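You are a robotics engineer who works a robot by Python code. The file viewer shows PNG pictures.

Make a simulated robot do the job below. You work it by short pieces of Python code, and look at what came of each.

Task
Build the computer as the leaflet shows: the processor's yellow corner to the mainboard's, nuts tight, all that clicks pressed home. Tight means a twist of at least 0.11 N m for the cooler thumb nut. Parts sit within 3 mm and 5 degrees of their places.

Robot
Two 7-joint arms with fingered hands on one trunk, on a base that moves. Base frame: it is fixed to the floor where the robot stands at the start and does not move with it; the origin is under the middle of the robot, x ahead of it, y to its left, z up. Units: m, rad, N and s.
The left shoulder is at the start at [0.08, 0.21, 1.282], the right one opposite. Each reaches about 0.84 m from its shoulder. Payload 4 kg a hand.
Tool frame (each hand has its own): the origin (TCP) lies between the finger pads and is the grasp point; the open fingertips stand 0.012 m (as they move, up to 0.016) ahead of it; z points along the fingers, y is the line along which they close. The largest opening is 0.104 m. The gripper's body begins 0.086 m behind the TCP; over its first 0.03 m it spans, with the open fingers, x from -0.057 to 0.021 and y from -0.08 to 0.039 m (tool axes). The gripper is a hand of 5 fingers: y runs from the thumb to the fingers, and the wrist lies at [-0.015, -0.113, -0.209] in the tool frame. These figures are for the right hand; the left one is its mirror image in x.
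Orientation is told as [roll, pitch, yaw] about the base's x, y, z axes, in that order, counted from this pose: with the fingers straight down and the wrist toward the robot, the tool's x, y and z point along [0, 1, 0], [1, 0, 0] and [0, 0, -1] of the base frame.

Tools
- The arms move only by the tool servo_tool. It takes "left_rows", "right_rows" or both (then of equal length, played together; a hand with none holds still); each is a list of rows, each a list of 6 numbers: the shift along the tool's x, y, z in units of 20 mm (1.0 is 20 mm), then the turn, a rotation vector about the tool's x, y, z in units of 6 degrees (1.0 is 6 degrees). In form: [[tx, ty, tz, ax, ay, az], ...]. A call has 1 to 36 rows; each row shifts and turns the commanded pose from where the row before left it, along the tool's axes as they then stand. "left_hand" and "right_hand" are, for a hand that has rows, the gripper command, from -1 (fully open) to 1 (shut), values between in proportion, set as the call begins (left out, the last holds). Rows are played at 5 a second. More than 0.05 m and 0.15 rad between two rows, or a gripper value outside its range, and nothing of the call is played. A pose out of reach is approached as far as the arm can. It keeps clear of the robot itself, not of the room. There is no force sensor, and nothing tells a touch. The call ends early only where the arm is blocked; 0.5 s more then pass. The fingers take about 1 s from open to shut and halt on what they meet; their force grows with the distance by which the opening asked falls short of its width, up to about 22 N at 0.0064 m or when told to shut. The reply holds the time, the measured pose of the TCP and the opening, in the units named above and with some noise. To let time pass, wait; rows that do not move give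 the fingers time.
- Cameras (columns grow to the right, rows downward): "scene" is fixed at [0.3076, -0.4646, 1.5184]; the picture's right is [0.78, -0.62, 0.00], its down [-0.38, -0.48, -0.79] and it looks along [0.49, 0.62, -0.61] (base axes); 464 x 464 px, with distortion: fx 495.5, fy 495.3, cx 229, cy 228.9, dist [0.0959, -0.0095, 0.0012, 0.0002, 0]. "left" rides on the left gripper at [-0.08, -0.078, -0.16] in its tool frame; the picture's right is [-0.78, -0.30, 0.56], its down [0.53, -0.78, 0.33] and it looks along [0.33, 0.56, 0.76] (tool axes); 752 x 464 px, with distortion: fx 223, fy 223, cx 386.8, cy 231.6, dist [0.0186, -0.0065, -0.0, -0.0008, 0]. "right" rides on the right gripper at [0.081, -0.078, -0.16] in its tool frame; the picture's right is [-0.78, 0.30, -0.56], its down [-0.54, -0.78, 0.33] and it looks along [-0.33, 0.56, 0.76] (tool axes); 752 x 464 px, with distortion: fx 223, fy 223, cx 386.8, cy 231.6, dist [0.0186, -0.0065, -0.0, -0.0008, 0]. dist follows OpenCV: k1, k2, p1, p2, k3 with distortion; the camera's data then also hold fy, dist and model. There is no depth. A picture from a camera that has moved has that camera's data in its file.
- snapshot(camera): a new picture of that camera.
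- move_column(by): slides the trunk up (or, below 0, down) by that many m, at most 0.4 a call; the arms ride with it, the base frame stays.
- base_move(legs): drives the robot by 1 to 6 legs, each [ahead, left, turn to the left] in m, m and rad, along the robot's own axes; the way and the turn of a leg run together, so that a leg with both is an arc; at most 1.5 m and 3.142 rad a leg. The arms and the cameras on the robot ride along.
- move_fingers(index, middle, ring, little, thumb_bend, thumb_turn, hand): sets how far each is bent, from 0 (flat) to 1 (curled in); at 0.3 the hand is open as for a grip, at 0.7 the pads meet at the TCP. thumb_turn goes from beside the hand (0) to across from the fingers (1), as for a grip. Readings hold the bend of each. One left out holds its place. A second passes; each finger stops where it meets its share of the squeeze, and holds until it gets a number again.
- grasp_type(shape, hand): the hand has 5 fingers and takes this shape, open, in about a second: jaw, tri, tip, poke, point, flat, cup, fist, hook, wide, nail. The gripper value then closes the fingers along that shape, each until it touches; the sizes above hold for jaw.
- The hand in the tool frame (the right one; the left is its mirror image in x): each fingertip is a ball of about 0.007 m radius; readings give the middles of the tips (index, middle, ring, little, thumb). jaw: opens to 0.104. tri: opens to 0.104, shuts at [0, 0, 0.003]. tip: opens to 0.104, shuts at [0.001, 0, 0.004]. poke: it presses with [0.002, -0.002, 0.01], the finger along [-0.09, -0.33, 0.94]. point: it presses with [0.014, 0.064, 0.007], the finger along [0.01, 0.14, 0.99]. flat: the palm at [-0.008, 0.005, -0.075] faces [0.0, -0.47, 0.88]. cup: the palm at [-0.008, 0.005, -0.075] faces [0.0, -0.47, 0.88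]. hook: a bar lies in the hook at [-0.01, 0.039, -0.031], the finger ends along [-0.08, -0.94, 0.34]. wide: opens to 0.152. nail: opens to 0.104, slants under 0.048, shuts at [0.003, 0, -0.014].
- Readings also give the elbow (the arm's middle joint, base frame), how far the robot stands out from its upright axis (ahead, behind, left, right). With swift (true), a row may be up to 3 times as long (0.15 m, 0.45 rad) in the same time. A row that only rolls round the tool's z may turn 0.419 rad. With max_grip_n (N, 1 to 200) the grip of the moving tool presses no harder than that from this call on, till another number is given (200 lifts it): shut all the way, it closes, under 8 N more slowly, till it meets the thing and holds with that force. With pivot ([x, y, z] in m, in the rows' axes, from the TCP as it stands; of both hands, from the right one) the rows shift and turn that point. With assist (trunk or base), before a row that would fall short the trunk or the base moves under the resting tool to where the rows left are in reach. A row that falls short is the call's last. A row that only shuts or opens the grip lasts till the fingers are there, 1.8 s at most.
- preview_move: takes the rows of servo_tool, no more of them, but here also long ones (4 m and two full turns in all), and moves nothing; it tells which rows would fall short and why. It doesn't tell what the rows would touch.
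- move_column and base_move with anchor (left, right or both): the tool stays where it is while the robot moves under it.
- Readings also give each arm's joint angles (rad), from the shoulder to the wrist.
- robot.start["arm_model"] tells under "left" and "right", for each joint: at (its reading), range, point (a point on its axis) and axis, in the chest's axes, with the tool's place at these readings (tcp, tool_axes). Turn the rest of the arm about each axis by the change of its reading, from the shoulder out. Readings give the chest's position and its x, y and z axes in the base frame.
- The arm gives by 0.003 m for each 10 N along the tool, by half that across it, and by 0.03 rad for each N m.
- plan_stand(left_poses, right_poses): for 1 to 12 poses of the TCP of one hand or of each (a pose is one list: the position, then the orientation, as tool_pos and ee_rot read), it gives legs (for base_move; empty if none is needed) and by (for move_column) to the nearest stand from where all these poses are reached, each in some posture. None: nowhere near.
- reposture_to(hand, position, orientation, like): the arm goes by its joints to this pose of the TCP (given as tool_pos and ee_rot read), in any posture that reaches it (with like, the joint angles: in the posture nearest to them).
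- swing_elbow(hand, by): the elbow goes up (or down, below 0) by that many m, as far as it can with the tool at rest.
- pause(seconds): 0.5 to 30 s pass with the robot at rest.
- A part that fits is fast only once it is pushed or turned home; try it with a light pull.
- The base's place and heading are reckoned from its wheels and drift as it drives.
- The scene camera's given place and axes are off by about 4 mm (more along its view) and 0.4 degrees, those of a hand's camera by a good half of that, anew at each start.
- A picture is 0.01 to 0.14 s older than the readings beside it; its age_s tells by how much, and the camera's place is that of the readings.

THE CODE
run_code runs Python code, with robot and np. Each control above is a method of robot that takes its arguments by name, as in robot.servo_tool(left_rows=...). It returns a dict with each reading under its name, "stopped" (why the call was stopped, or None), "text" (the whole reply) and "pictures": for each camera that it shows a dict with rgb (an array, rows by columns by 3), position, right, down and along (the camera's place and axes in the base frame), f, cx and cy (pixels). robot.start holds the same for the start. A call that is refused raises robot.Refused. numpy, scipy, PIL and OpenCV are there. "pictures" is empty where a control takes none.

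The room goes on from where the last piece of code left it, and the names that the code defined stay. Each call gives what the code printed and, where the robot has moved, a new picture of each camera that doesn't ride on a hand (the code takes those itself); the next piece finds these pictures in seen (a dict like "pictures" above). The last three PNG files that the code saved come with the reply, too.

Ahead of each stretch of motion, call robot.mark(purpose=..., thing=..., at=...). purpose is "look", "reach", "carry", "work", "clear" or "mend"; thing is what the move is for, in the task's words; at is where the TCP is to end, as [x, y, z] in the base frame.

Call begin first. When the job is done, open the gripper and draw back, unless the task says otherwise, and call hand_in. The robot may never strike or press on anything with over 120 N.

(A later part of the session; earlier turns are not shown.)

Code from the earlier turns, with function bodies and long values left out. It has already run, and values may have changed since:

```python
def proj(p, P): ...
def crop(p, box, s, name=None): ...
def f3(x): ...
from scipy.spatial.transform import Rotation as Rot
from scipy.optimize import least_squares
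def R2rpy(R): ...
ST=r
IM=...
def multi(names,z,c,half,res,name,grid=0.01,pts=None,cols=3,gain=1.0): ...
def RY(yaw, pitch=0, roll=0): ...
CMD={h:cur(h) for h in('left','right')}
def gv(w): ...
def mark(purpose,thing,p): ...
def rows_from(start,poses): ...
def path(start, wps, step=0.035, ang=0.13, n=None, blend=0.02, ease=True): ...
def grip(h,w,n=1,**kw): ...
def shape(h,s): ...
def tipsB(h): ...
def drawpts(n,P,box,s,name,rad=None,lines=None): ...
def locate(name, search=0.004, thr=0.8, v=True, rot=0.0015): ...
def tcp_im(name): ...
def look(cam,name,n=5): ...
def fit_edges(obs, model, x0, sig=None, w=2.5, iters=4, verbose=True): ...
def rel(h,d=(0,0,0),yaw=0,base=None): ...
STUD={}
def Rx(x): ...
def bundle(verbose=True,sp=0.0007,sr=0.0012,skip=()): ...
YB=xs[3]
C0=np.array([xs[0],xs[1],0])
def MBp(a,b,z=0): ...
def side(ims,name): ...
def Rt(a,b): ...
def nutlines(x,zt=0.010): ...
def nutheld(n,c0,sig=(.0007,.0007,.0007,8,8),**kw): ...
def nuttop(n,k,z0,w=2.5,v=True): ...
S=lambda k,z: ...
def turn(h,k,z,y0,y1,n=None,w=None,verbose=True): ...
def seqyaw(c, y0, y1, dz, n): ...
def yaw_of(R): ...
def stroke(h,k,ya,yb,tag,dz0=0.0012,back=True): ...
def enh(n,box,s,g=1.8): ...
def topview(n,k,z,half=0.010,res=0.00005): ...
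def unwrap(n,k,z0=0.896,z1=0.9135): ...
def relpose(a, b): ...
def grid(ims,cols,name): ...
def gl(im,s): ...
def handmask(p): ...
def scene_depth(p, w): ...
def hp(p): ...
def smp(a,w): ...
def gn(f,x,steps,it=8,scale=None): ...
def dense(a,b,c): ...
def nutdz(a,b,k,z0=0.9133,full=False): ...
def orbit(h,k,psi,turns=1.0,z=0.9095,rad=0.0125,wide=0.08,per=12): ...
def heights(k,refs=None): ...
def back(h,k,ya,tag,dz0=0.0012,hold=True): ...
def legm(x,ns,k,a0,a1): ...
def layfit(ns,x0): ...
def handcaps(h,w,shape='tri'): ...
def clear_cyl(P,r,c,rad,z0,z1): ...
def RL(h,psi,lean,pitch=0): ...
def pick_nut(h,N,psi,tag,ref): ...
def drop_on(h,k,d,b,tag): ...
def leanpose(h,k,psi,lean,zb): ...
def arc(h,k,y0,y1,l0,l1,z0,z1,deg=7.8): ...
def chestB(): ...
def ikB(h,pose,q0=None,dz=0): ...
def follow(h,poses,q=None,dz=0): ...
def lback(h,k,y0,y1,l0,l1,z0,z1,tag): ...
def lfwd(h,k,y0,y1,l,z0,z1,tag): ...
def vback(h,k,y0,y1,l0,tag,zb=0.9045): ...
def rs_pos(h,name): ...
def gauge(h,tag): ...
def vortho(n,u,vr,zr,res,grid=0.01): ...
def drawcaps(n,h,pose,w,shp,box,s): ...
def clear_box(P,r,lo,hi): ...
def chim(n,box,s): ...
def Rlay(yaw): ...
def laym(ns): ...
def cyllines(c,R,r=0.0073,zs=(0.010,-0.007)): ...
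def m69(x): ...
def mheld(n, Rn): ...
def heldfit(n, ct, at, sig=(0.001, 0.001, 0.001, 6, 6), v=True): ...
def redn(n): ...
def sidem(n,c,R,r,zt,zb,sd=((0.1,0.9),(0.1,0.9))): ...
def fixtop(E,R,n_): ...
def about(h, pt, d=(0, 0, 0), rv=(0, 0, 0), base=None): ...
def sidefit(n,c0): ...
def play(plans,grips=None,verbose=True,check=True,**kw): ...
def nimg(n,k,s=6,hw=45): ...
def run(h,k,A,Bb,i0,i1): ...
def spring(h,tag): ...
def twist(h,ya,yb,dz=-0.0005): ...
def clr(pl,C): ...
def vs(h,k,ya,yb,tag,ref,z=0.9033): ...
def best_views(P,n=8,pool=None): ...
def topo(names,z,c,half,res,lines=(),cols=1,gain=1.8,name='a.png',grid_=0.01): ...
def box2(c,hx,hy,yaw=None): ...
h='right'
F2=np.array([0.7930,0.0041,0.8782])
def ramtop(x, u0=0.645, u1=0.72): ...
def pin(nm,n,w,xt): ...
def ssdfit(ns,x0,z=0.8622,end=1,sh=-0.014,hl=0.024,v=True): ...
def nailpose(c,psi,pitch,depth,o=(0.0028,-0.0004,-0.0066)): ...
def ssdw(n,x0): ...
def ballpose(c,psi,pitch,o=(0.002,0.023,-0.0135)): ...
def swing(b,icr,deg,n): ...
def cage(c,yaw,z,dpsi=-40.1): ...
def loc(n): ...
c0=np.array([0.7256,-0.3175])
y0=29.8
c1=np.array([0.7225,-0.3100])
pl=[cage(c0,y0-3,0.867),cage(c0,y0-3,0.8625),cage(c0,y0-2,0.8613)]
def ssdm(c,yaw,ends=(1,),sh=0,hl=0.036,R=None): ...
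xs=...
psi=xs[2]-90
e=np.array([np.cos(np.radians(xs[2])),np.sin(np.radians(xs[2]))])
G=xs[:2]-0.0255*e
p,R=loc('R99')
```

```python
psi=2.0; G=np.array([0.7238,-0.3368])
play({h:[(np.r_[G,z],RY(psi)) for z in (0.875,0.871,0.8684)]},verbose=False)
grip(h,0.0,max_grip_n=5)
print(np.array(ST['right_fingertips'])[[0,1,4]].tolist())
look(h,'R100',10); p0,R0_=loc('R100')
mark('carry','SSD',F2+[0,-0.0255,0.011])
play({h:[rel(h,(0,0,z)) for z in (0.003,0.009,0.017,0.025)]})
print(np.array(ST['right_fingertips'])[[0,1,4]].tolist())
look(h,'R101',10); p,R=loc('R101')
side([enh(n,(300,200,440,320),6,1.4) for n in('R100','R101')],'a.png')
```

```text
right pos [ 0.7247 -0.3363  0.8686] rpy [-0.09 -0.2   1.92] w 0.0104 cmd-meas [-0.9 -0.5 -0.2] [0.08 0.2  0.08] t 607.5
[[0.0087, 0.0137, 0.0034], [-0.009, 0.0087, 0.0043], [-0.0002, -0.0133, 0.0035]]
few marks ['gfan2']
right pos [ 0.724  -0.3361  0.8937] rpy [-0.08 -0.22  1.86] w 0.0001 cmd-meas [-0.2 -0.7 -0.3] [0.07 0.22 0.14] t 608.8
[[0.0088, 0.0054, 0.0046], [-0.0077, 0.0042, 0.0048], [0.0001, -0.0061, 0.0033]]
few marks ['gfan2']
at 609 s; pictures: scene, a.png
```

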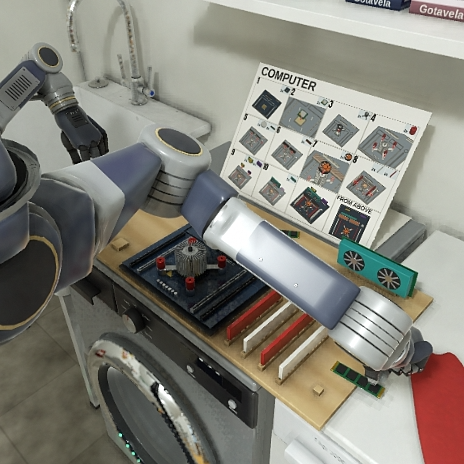

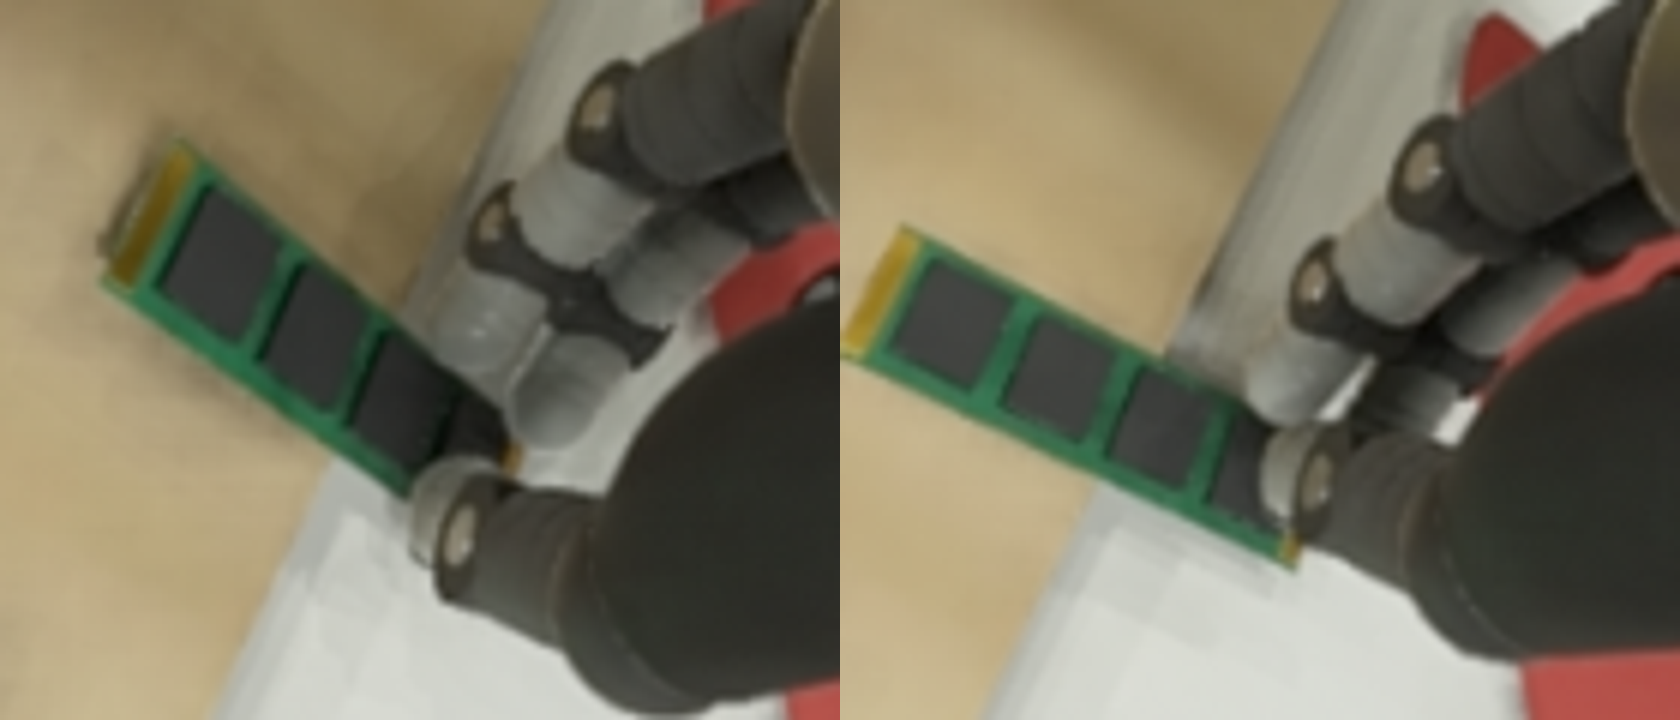

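```python
look(h,'R102',10); look('scene','S102',10)
multi(['R102','S102'],0.8622,(0.72,-0.31),(0.03,0.05),0.00013,'a.png',gain=1.3)
xs=fit_edges(['R102'],lambda x:ssdm((x[0],x[1],0.8622),x[2],(1,),0.014,0.025),[0.7235,-0.3116,92],(.002,.002,3),w=3,iters=6)
print(np.round(np.array([IM[n]['tips']['right'][[0,1,4],2] for n in('R60','R61','R68','R72','R99','R101','R62','R63')])*1e3,1))
print([ (n,np.round(IM[n]['tips']['left'][[0,1,4]]*1e3,1).tolist(),f3(tcp_im(n)[0])) for n in('L3','L4','L5','L6','L7') if 'tips' in IM[n]])
```

```text
fit [ 0.7214 -0.3122 95.1389] sd [1.0e-04 1.0e-04 1.7e-01] n 64 rms 0.1369
[[4.5 4.2 3. ]
 [4.5 4.2 3. ]
 [4.5 4.1 2.6]
 [4.5 4.1 2.6]
 [4.2 4.8 3.3]
 [4.6 4.8 3.3]
 [4.3 3.3 4. ]
 [4.3 3.7 4. ]]
[('L3', [[-8.6, 34.5, 3.6], [10.1, 33.7, 3.8], [-0.3, -34.6, 2.7]], array([0.6697, 0.2185, 0.8789])), ('L4', [[-9.3, 15.7, 3.0], [9.4, 17.1, 2.5], [0.4, -16.4, 1.7]], array([0.6696, 0.2173, 0.8946])), ('L5', [[-8.5, 24.3, 4.1], [9.1, 24.1, 4.5], [-0.1, -26.4, 3.1]], array([0.668 , 0.2198, 0.8737])), ('L6', [[-8.5, 24.3, 4.1], [9.6, 23.6, 4.0], [-0.1, -26.4, 3.1]], array([0.7024, 0.0336, 0.9019])), ('L7', [[-8.5, 24.3, 4.1], [9.6, 23.6, 4.0], [-0.1, -26.4, 3.1]], array([0.7033, 0.0331, 0.8927]))]
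at 609 s; pictures: a.png
```

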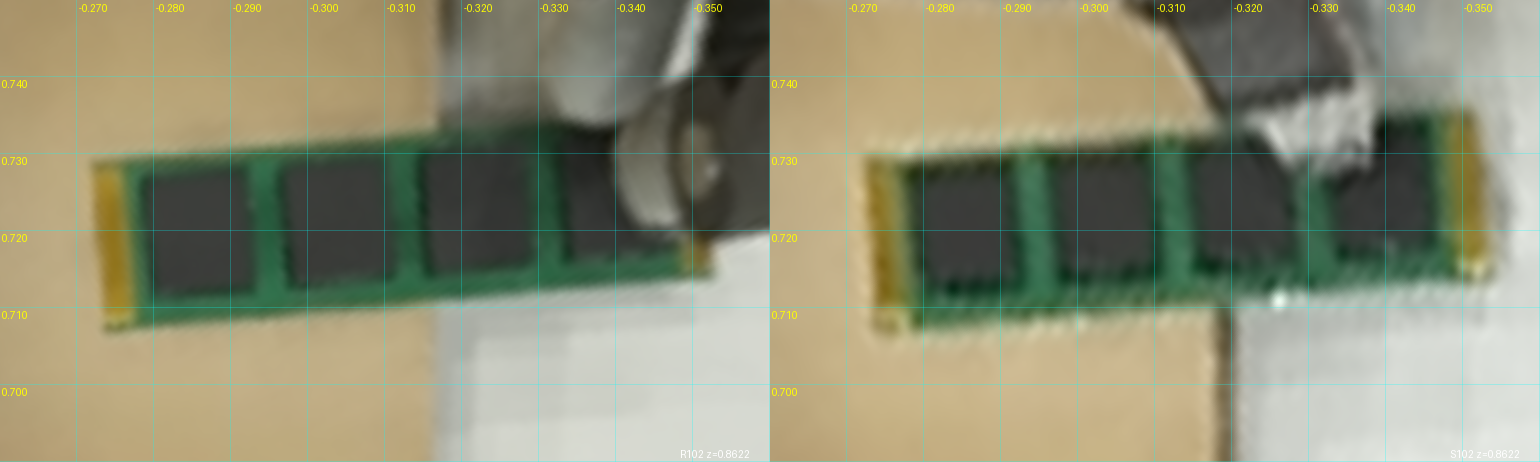

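```python
psi=xs[2]-90; e=np.array([np.cos(np.radians(xs[2])),np.sin(np.radians(xs[2]))]); G=xs[:2]-0.024*e
mark('mend','SSD',np.r_[G,0.8655])
def padpose(c,psi,pitch=-2,lean=0,o=(0.0002,-0.0004,0.0037)):
    R=RL(h,psi,lean,pitch); return (np.array(c,float)-R@np.array(o),R)
play({h:[padpose(np.r_[G,z],psi) for z in (0.889,0.886,0.882,0.877,0.871,0.866,0.863,0.8618)]},{h:gv(0.030)})
print(tipsB(h)[[0,1,4]].round(4))
grip(h,0.0,max_grip_n=4)
print(np.array(ST['right_fingertips'])[[0,1,4]].tolist(),tipsB(h)[[0,1,4]].round(4))
look(h,'R103',10); look('scene','S103',10)
c=proj(IM['S103'],np.r_[G,0.865])[0].astype(int)
side([enh('R103',(300,200,440,320),7,1.4),enh('S103',(c[0]-40,c[1]-30,c[0]+25,c[1]+30),13,1.3)],'a.png')
```

```text
right pos [ 0.724  -0.3353  0.8656] rpy [ 0.15 -1.83  4.88] w 0.0268 cmd-meas [-0.1 -1.  -0.1] [-0.13 -0.18  0.26] t 610.7
[[ 0.7451 -0.3238  0.8626]
 [ 0.7465 -0.3416  0.8617]
 [ 0.6997 -0.3373  0.862 ]]
right pos [ 0.724  -0.3353  0.8657] rpy [ 0.15 -1.84  4.88] w 0.0189 cmd-meas [-0.1 -1.  -0.2] [-0.14 -0.17  0.26] t 611.6
[[0.0081, 0.0141, 0.0031], [-0.0096, 0.0146, 0.0031], [-0.0006, -0.0124, 0.0026]] [[ 0.7375 -0.326   0.8631]
 [ 0.7395 -0.3436  0.863 ]
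 [ 0.7118 -0.3369  0.8627]]
at 612 s; pictures: scene, a.png
```

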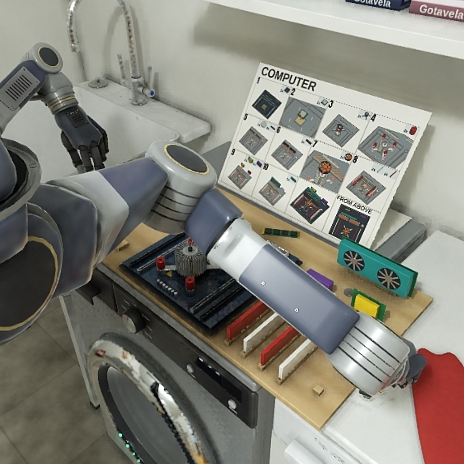

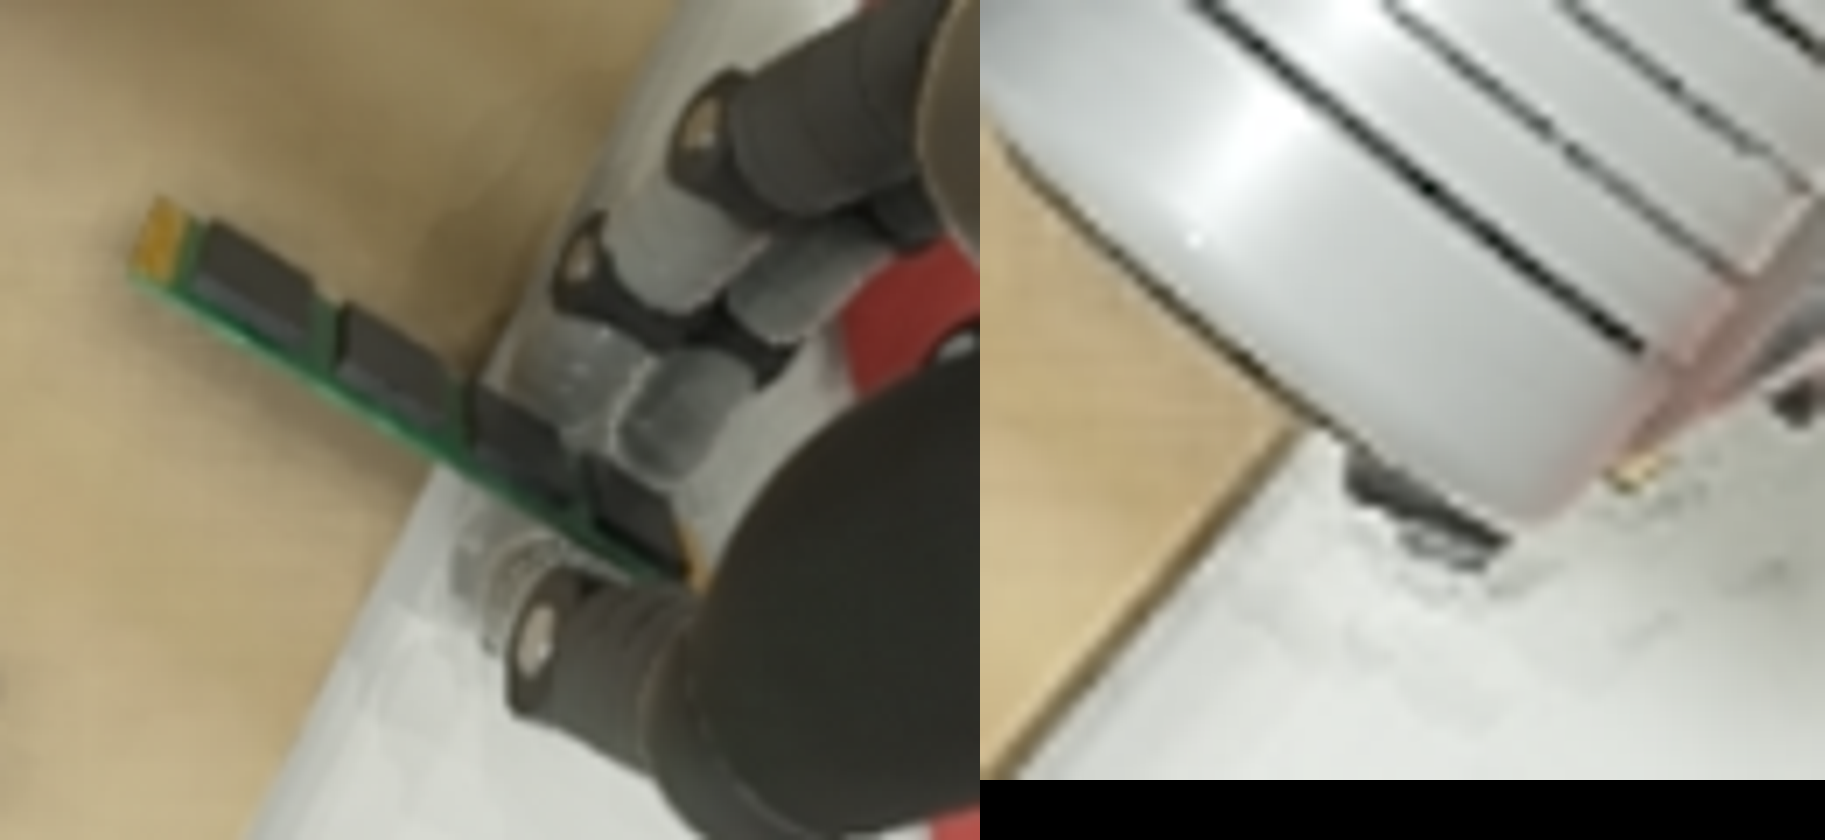

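```python
look(h,'R104',15)
r=robot.snapshot(camera='right'); print({k:v for k,v in r.items() if k.startswith('right') or k=='t'})
side([enh('R103',(300,200,440,320),6,1.5),enh('R104',(300,200,440,320),6,1.5)],'a.png')
```

```text
{}
at 612 s; pictures: a.png
```

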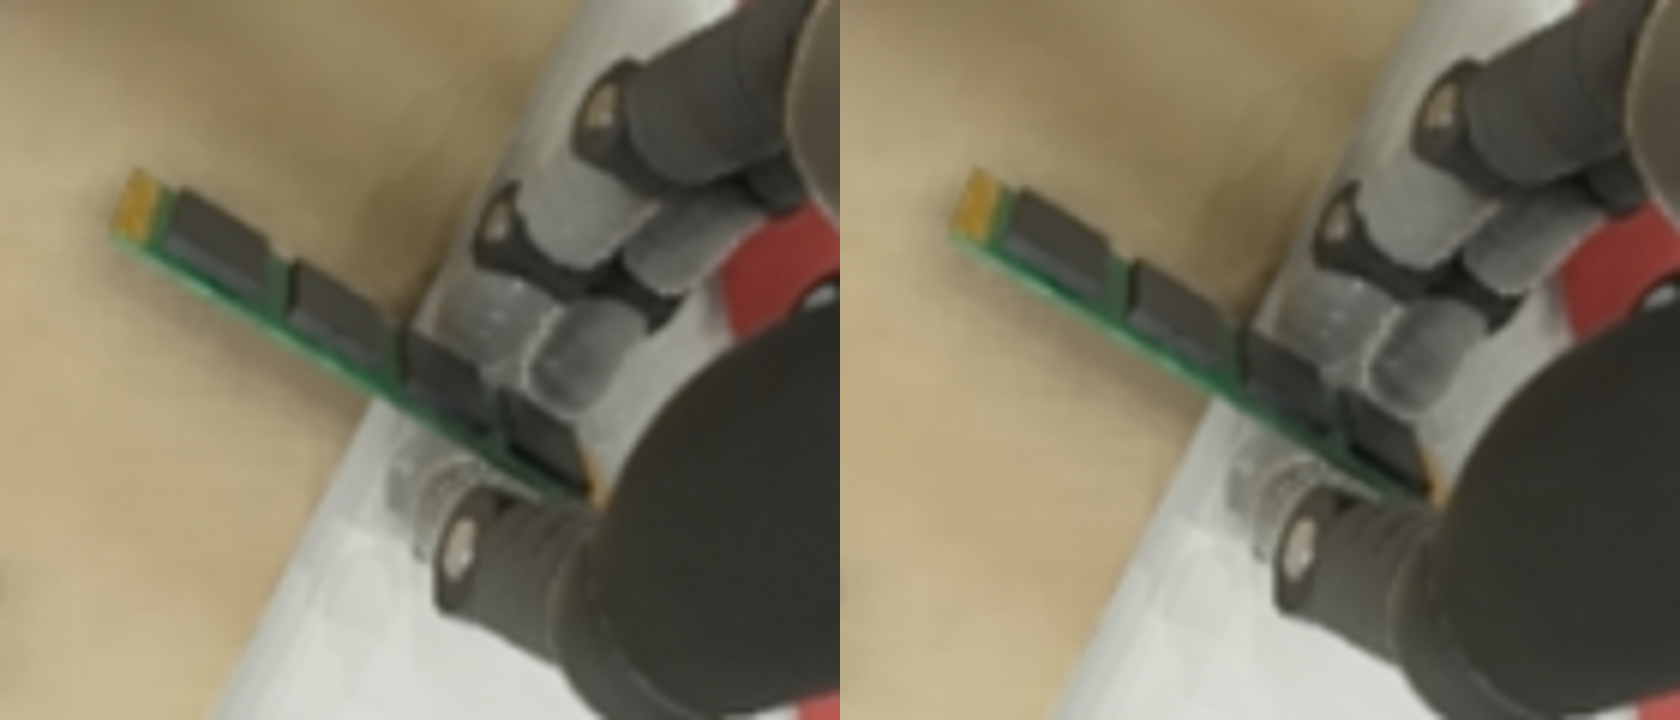

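```python
play({h:[rel(h,(0,0,z)) for z in (0.001,0.002,0.003,0.0035)]})
print(np.array(ST['right_fingertips'])[[0,1,4]].tolist(),tipsB(h)[[0,1,4]].round(4))
look(h,'R105',10)
enh('R105',(300,200,440,320),8,1.5).save('a.png')
```

```text
right pos [ 0.7239 -0.3356  0.8686] rpy [ 0.12 -1.95  4.88] w 0.0 cmd-meas [-0.1 -0.7  0.4] [-0.11 -0.06  0.26] t 612.9
[[0.0092, 0.0065, 0.004], [-0.0091, 0.0069, 0.0035], [0.0003, -0.0073, 0.0027]] [[ 0.7298 -0.3258  0.8649]
 [ 0.7317 -0.344   0.8654]
 [ 0.7167 -0.3359  0.8657]]
at 613 s; pictures: scene, a.png
```

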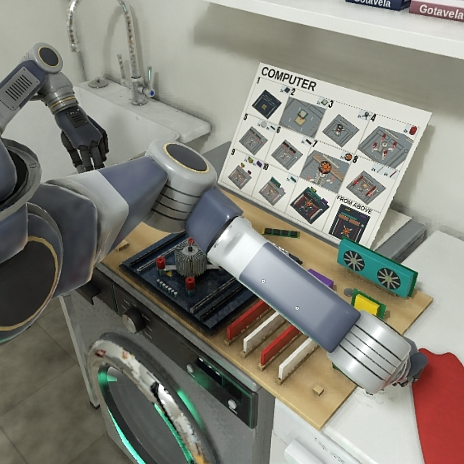

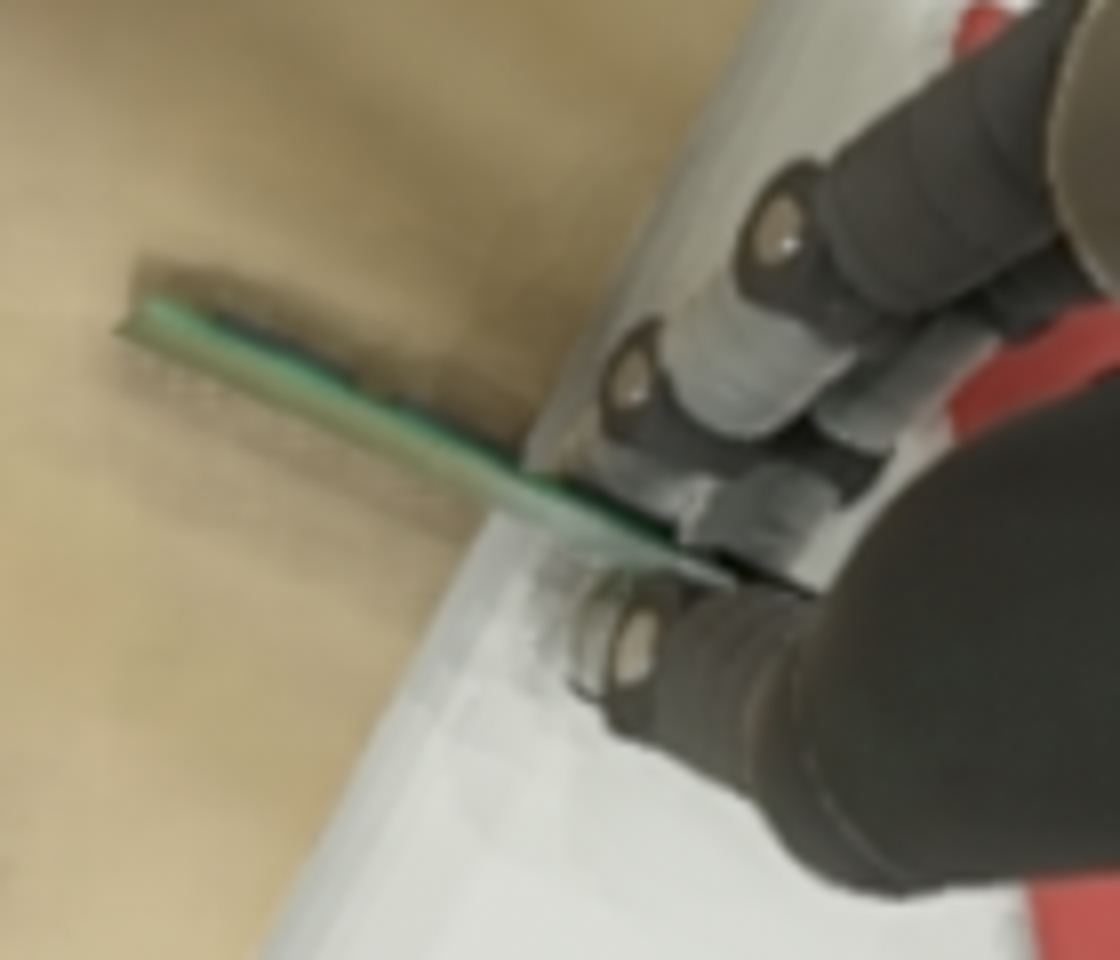

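```python
def ssdR(yaw,roll,pit=0): # x: length, y: width, z: chip side; roll about its length
    return Rot.from_euler('ZYX',[yaw,pit,roll],degrees=True).as_matrix()
def ssdlines(c,R,t=0.0011):
    L=[np.array([c+R@np.array([a*0.04,b*0.011,z]) for a,b in((1,1),(1,-1),(-1,-1),(-1,1),(1,1))]) for z in(0,t)]
    return L
look(h,'R106',20); look('scene','S106',20)
bx=(305,225,415,290)
def W(x,y): return np.array([300,200])+(np.array([x,y])+.5)/8-.5
def res(x):
    R=ssdR(x[3],x[4],x[5]); c=np.array(x[:3]); P=lambda a,b,z=0:proj(IM['R106'],c+R@np.array([a,b,z]))[0]
    def dl(w,a,b): d=(b-a)/np.linalg.norm(b-a); return (w-a)@np.array([-d[1],d[0]])
    r=list((P(0.04,-0.011)-W(114,331))/0.4)+list((P(0.04,0.011,0.0005)-W(152,303))/0.4)
    r+=[dl(W(*w),P(0.04,0.011,0.0005),P(-0.04,0.011,0.0005))/0.3 for w in((370,403),(640,538))]
    r+=[dl(W(*w),P(0.04,-0.011),P(-0.04,-0.011))/0.4 for w in((300,412),(480,502))]
    r+=[((c+R@np.array([0.02,-0.011,0]))[2]-0.8612)/0.001,x[5]/2,(x[1]+0.3125)/0.003]
    return r
s=least_squares(res,[0.722,-0.3125,0.872,95,73,0],x_scale=[1e-3]*3+[1]*3); x=s.x; print(f3(x),np.round(s.fun,1))
Rs=ssdR(*x[3:]); print('tips in SSD frame',np.round((tipsB(h)[[0,1,4]]-x[:3])@Rs*1e3,1))
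drawpts('R106',None,bx,14,'a.png',lines=ssdlines(x[:3],Rs))
```

```text
[ 0.7174 -0.3138  0.8725 99.2729 72.3822  2.4286] [-0.1 -1.   0.6 -0.4 -1.1  0.6 -1.1  0.2 -0.   1.2 -0.4]
tips in SSD frame [[-13.6 -10.9   7.3]
 [-31.8 -10.9   6.3]
 [-21.4  -6.1  -6.3]]
at 613 s; pictures: a.png
```

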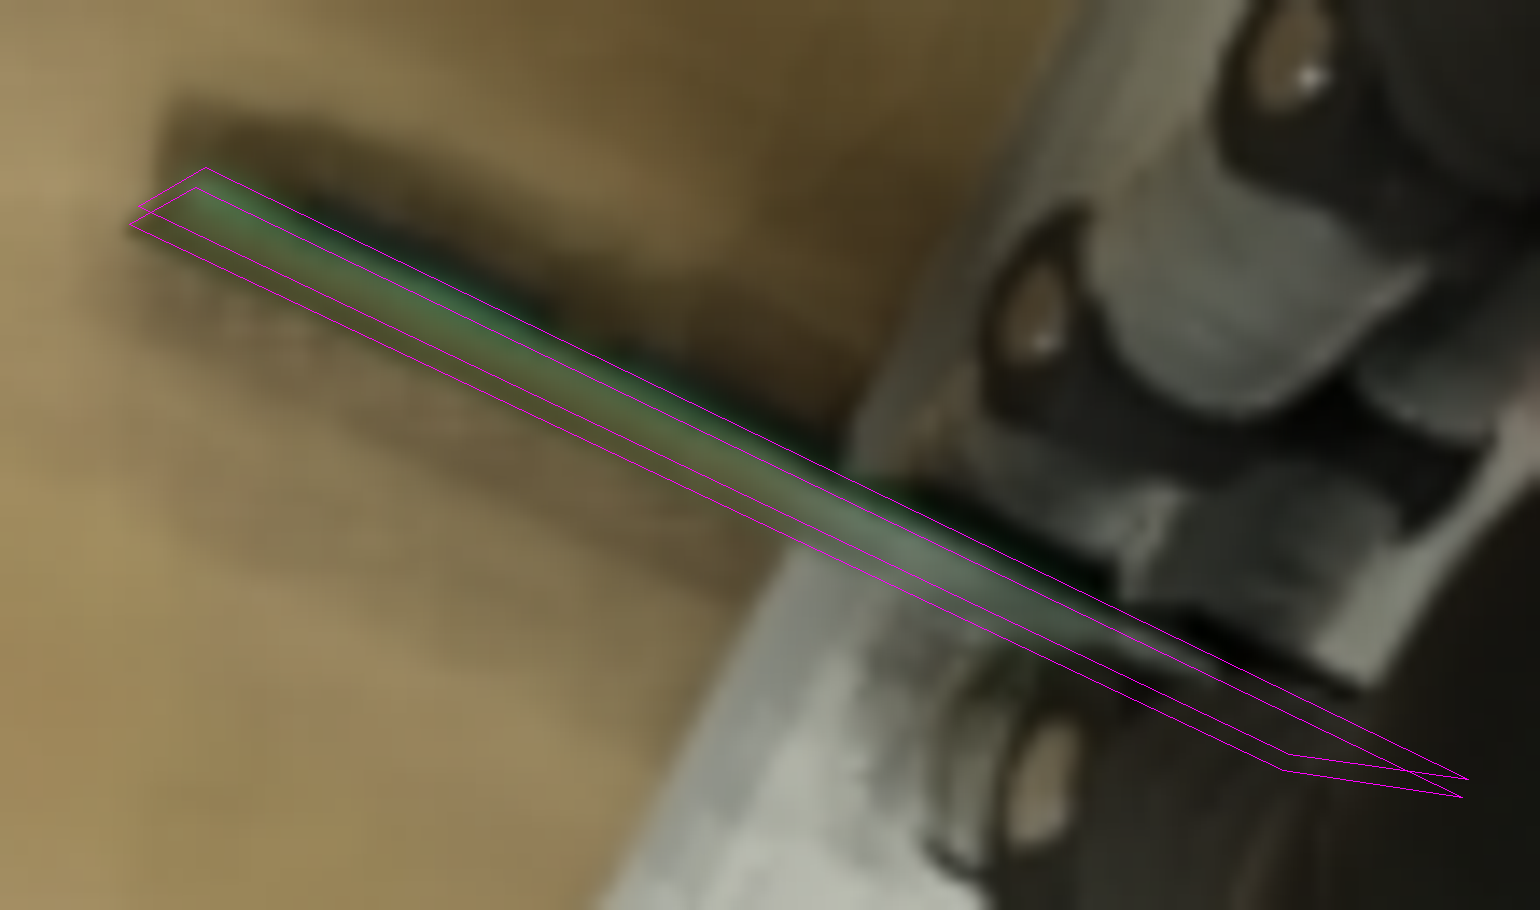

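```python
play({h:[CMD[h]]+[rel(h,(0,0,z)) for z in (0.002,0.005,0.0078)]},{h:gv(0.0065)})
print(np.array(ST['right_fingertips'])[[0,1,4]].tolist())
look(h,'R107',8)
grip(h,0.0,n=2,max_grip_n=4)
print(np.array(ST['right_fingertips'])[[0,1,4]].tolist(),tipsB(h)[[0,1,4]].round(4))
look(h,'R108',15)
side([enh(n,(300,210,430,320),7,1.5) for n in('R107','R108')],'a.png')
```

```text
right pos [ 0.7244 -0.3362  0.8775] rpy [ 0.1  -1.86  4.85] w 0.0064 cmd-meas [-0.5 -0.1 -0.7] [-0.08 -0.15  0.28] t 614.7
[[0.0092, 0.01, 0.0034], [-0.0075, 0.0107, 0.0043], [0.0, -0.0109, 0.0027]]
right pos [ 0.7246 -0.3361  0.8773] rpy [ 0.18 -1.98  4.91] w 0.0 cmd-meas [-0.7 -0.2 -0.5] [-0.17 -0.03  0.22] t 615.8
[[0.0087, 0.0058, 0.0041], [-0.0086, 0.007, 0.0038], [-0.0007, -0.0082, 0.0031]] [[ 0.7298 -0.3269  0.8734]
 [ 0.7324 -0.344   0.8737]
 [ 0.7166 -0.3375  0.8739]]
at 616 s; pictures: scene, a.png
```

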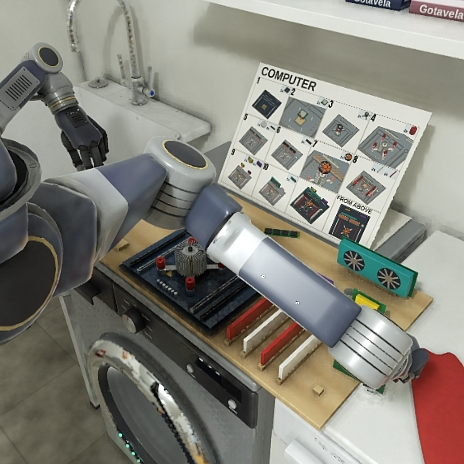

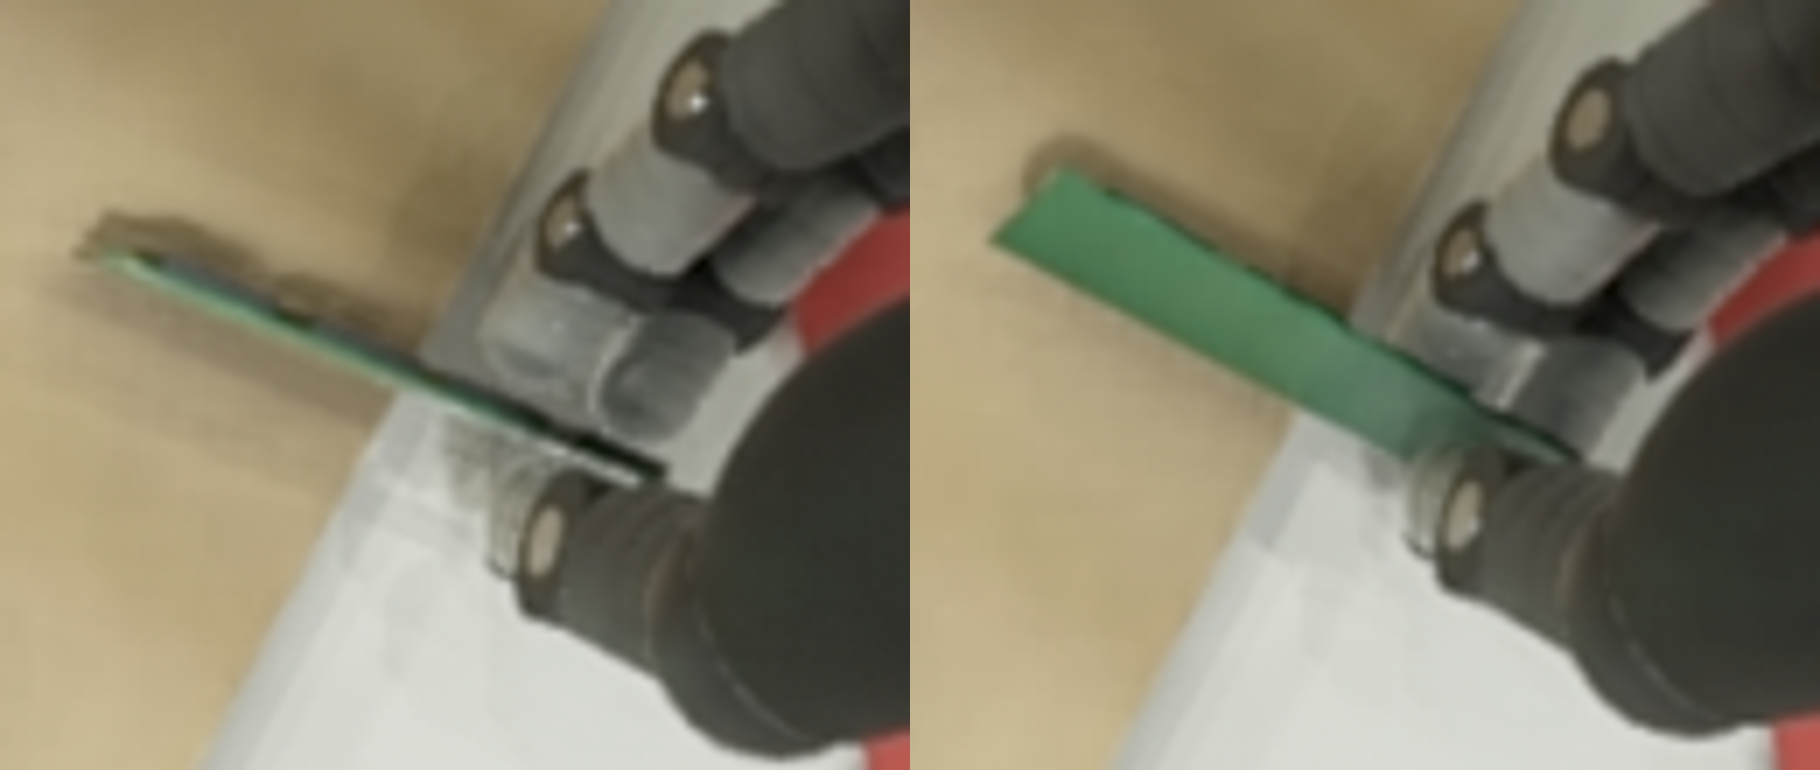

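```python
GRN=(-1,1,0)
def facem(c,R,ch=GRN,s0=0.0,s1=0.038,z=0.0):
    ex,ey=R[:,0],R[:,1]; c=np.array(c)+R[:,2]*z; E=[]
    for s in (1,-1): E.append((c+ey*s*0.011+ex*s0,c+ey*s*0.011+ex*s1,ch,ey*s))
    E.append((c+ex*0.04-ey*0.009,c+ex*0.04+ey*0.009,ch,ex))
    return E
def heldssd(n,x0,sig=(.0006,.002,.002,4,6,4),**kw):
    x=fit_edges([n],lambda x:facem(x[:3],ssdR(*x[3:]),**kw),x0,sig,w=3,iters=6)
    p,R=tcp_im(n); Rs=ssdR(*x[3:]); T=p+IM[n]['tips'][IM[n]['cam']][[0,1,4]]@R.T
    print('tips in SSD frame',np.round((T-x[:3])@Rs*1e3,1).tolist(),'lower edge z',f3([(x[:3]+Rs@np.array([a,-0.011,0]))[2] for a in(0.04,-0.04)]))
    return x,(R.T@(x[:3]-p),R.T@Rs)
x,HT=heldssd('R108',[0.7205,-0.3135,0.872,96,92,0])
drawpts('R108',None,(300,210,430,320),10,'a.png',lines=ssdlines(x[:3],ssdR(*x[3:])))
print(HT)
```

```text
fit [ 0.7205 -0.3146  0.872  98.0856 93.9537 -2.1802] sd [5.000e-04 2.000e-04 1.000e-03 5.914e-01 3.187e-01 1.095e+00] n 51 rms 0.1068
tips in SSD frame [[-13.4, 2.5, 7.3], [-30.7, 3.4, 7.5], [-22.0, 2.3, -7.2]] lower edge z [0.8626 0.8595]
(array([ 0.02174007, -0.00244727,  0.00528768]), array([[ 0.99786304, -0.03100617,  0.05751494],
       [-0.05395751,  0.10540156,  0.9929648 ],
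       [-0.0368502 , -0.99394624,  0.10350331]]))
at 616 s; pictures: a.png
```

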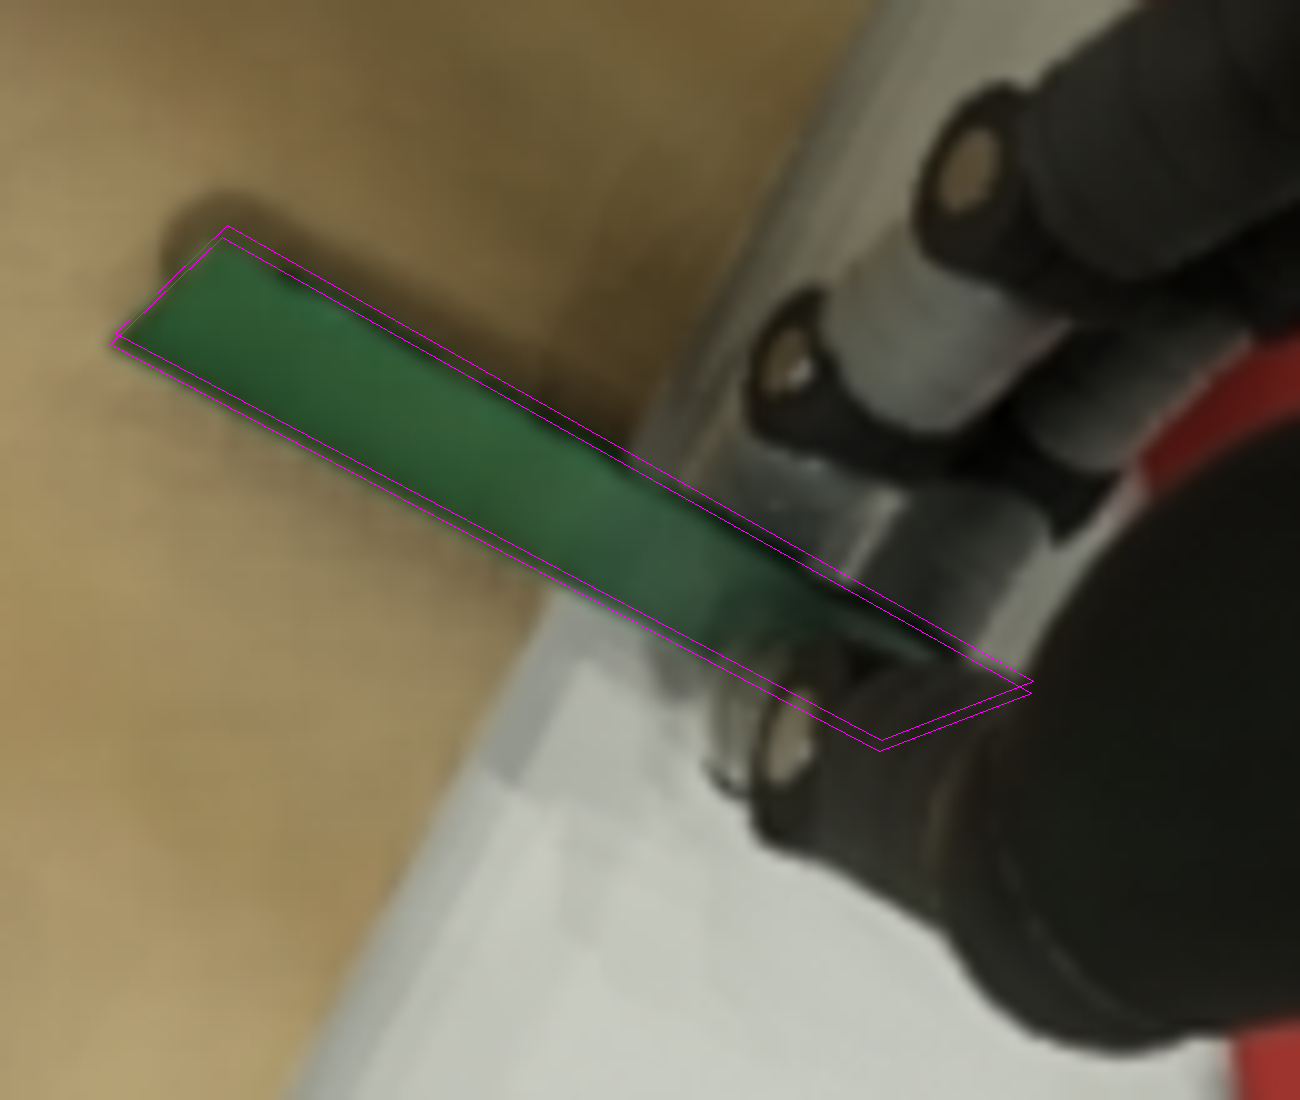

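```python
def tcp_for(c,Rs,HT): R=Rs@HT[1].T; return (np.array(c)-R@HT[0],R)
def ssd_target(F,roll,dz=0,du=0.0102,dv=0):
    Rs=ssdR(90+YB,roll,0); piv=np.array([F[0],F[1],0.8767+dz])+Rot.from_euler('z',YB,degrees=True).apply([du,dv,0]); return piv-Rs@np.array([0,-0.011,0]),Rs
T=tcp_for(*ssd_target(F2,78,0.007),HT); print(f3(T[0]),np.degrees(R2rpy(T[1])))
mark('carry','SSD',T[0]-[0,0,0.007])
c=CMD[h]
pl=[rel(h,(0,0,z)) for z in (0.003,0.010,0.020)]
pl+=path(pl[-1],[rel(h,(0.005,0.005,0.065)),(T[0]+[0,-0.03,0.05],T[1]),(T[0]+[0,0,0.02],T[1]),T],step=0.028,blend=0.015)
def clr2(pl,C): return [int(round(min([clear_cyl(p+C[:,:3]@R.T,C[:,3],C0,0.0283,0.88,0.9327)]+[clear_cyl(p+C[:,:3]@R.T,C[:,3],STUD[q],0.0074,0.88,0.9115) for q in STUD])*1e3)) for p,R in pl]
print(clr2(pl,handcaps('right',0.0)),len(pl)); print(robot.preview_move(right_rows=rows_from(c,pl))['text'][:300]); print(follow(h,pl))
print([round((p+R@(HT[0]+HT[1]@np.array([0.04,-0.011,0])))[2],3) for p,R in pl],[round((p+R@HT[0])[1],3) for p,R in pl])
```

```text
[ 0.8001 -0.0176  0.9006] [ -1.10699338 -18.03194922  -3.7518559 ]
[302, 302, 303, 303, 302, 293, 268, 243, 218, 194, 170, 147, 125, 105, 85, 67, 51, 29, 12, 4] 20
every row is in reach
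right fingertips at the last pose, as now bent (base frame): [[0.802, 0.104, 0.899], [0.804, 0.086, 0.9], [0.772, 0.069, 0.955], [0.77, 0.057, 0.961], [0.789, 0.093, 0.896]]
('....................', array([-1.21,  1.31,  2.11,  1.48, -0.09, -0.27, -1.44]), array([0.396 , 0.1021, 1.2158]))
[np.float64(0.865), np.float64(0.872), np.float64(0.882), np.float64(0.891), np.float64(0.91), np.float64(0.927), np.float64(0.927), np.float64(0.928), np.float64(0.929), np.float64(0.929), np.float64(0.93), np.float64(0.93), np.float64(0.931), np.float64(0.932), np.float64(0.932), np.float64(0.933), np.float64(0.929), np.float64(0.91), np.float64(0.893), np.float64(0.884)] [np.float64(-0.315), np.float64(-0.315), np.float64(-0.315), np.float64(-0.314), np.float64(-0.312), np.float64(-0.3), np.float64(-0.275), np.float64(-0.249), np.float64(-0.224), np.float64(-0.198), np.float64(-0.173), np.float64(-0.147), np.float64(-0.122), np.float64(-0.096), np.float64(-0.071), np.float64(-0.045), np.float64(-0.022), np.float64(-0.003), np.float64(0.004), np.float64(0.004)]
at 616 s; pictures: scene
```

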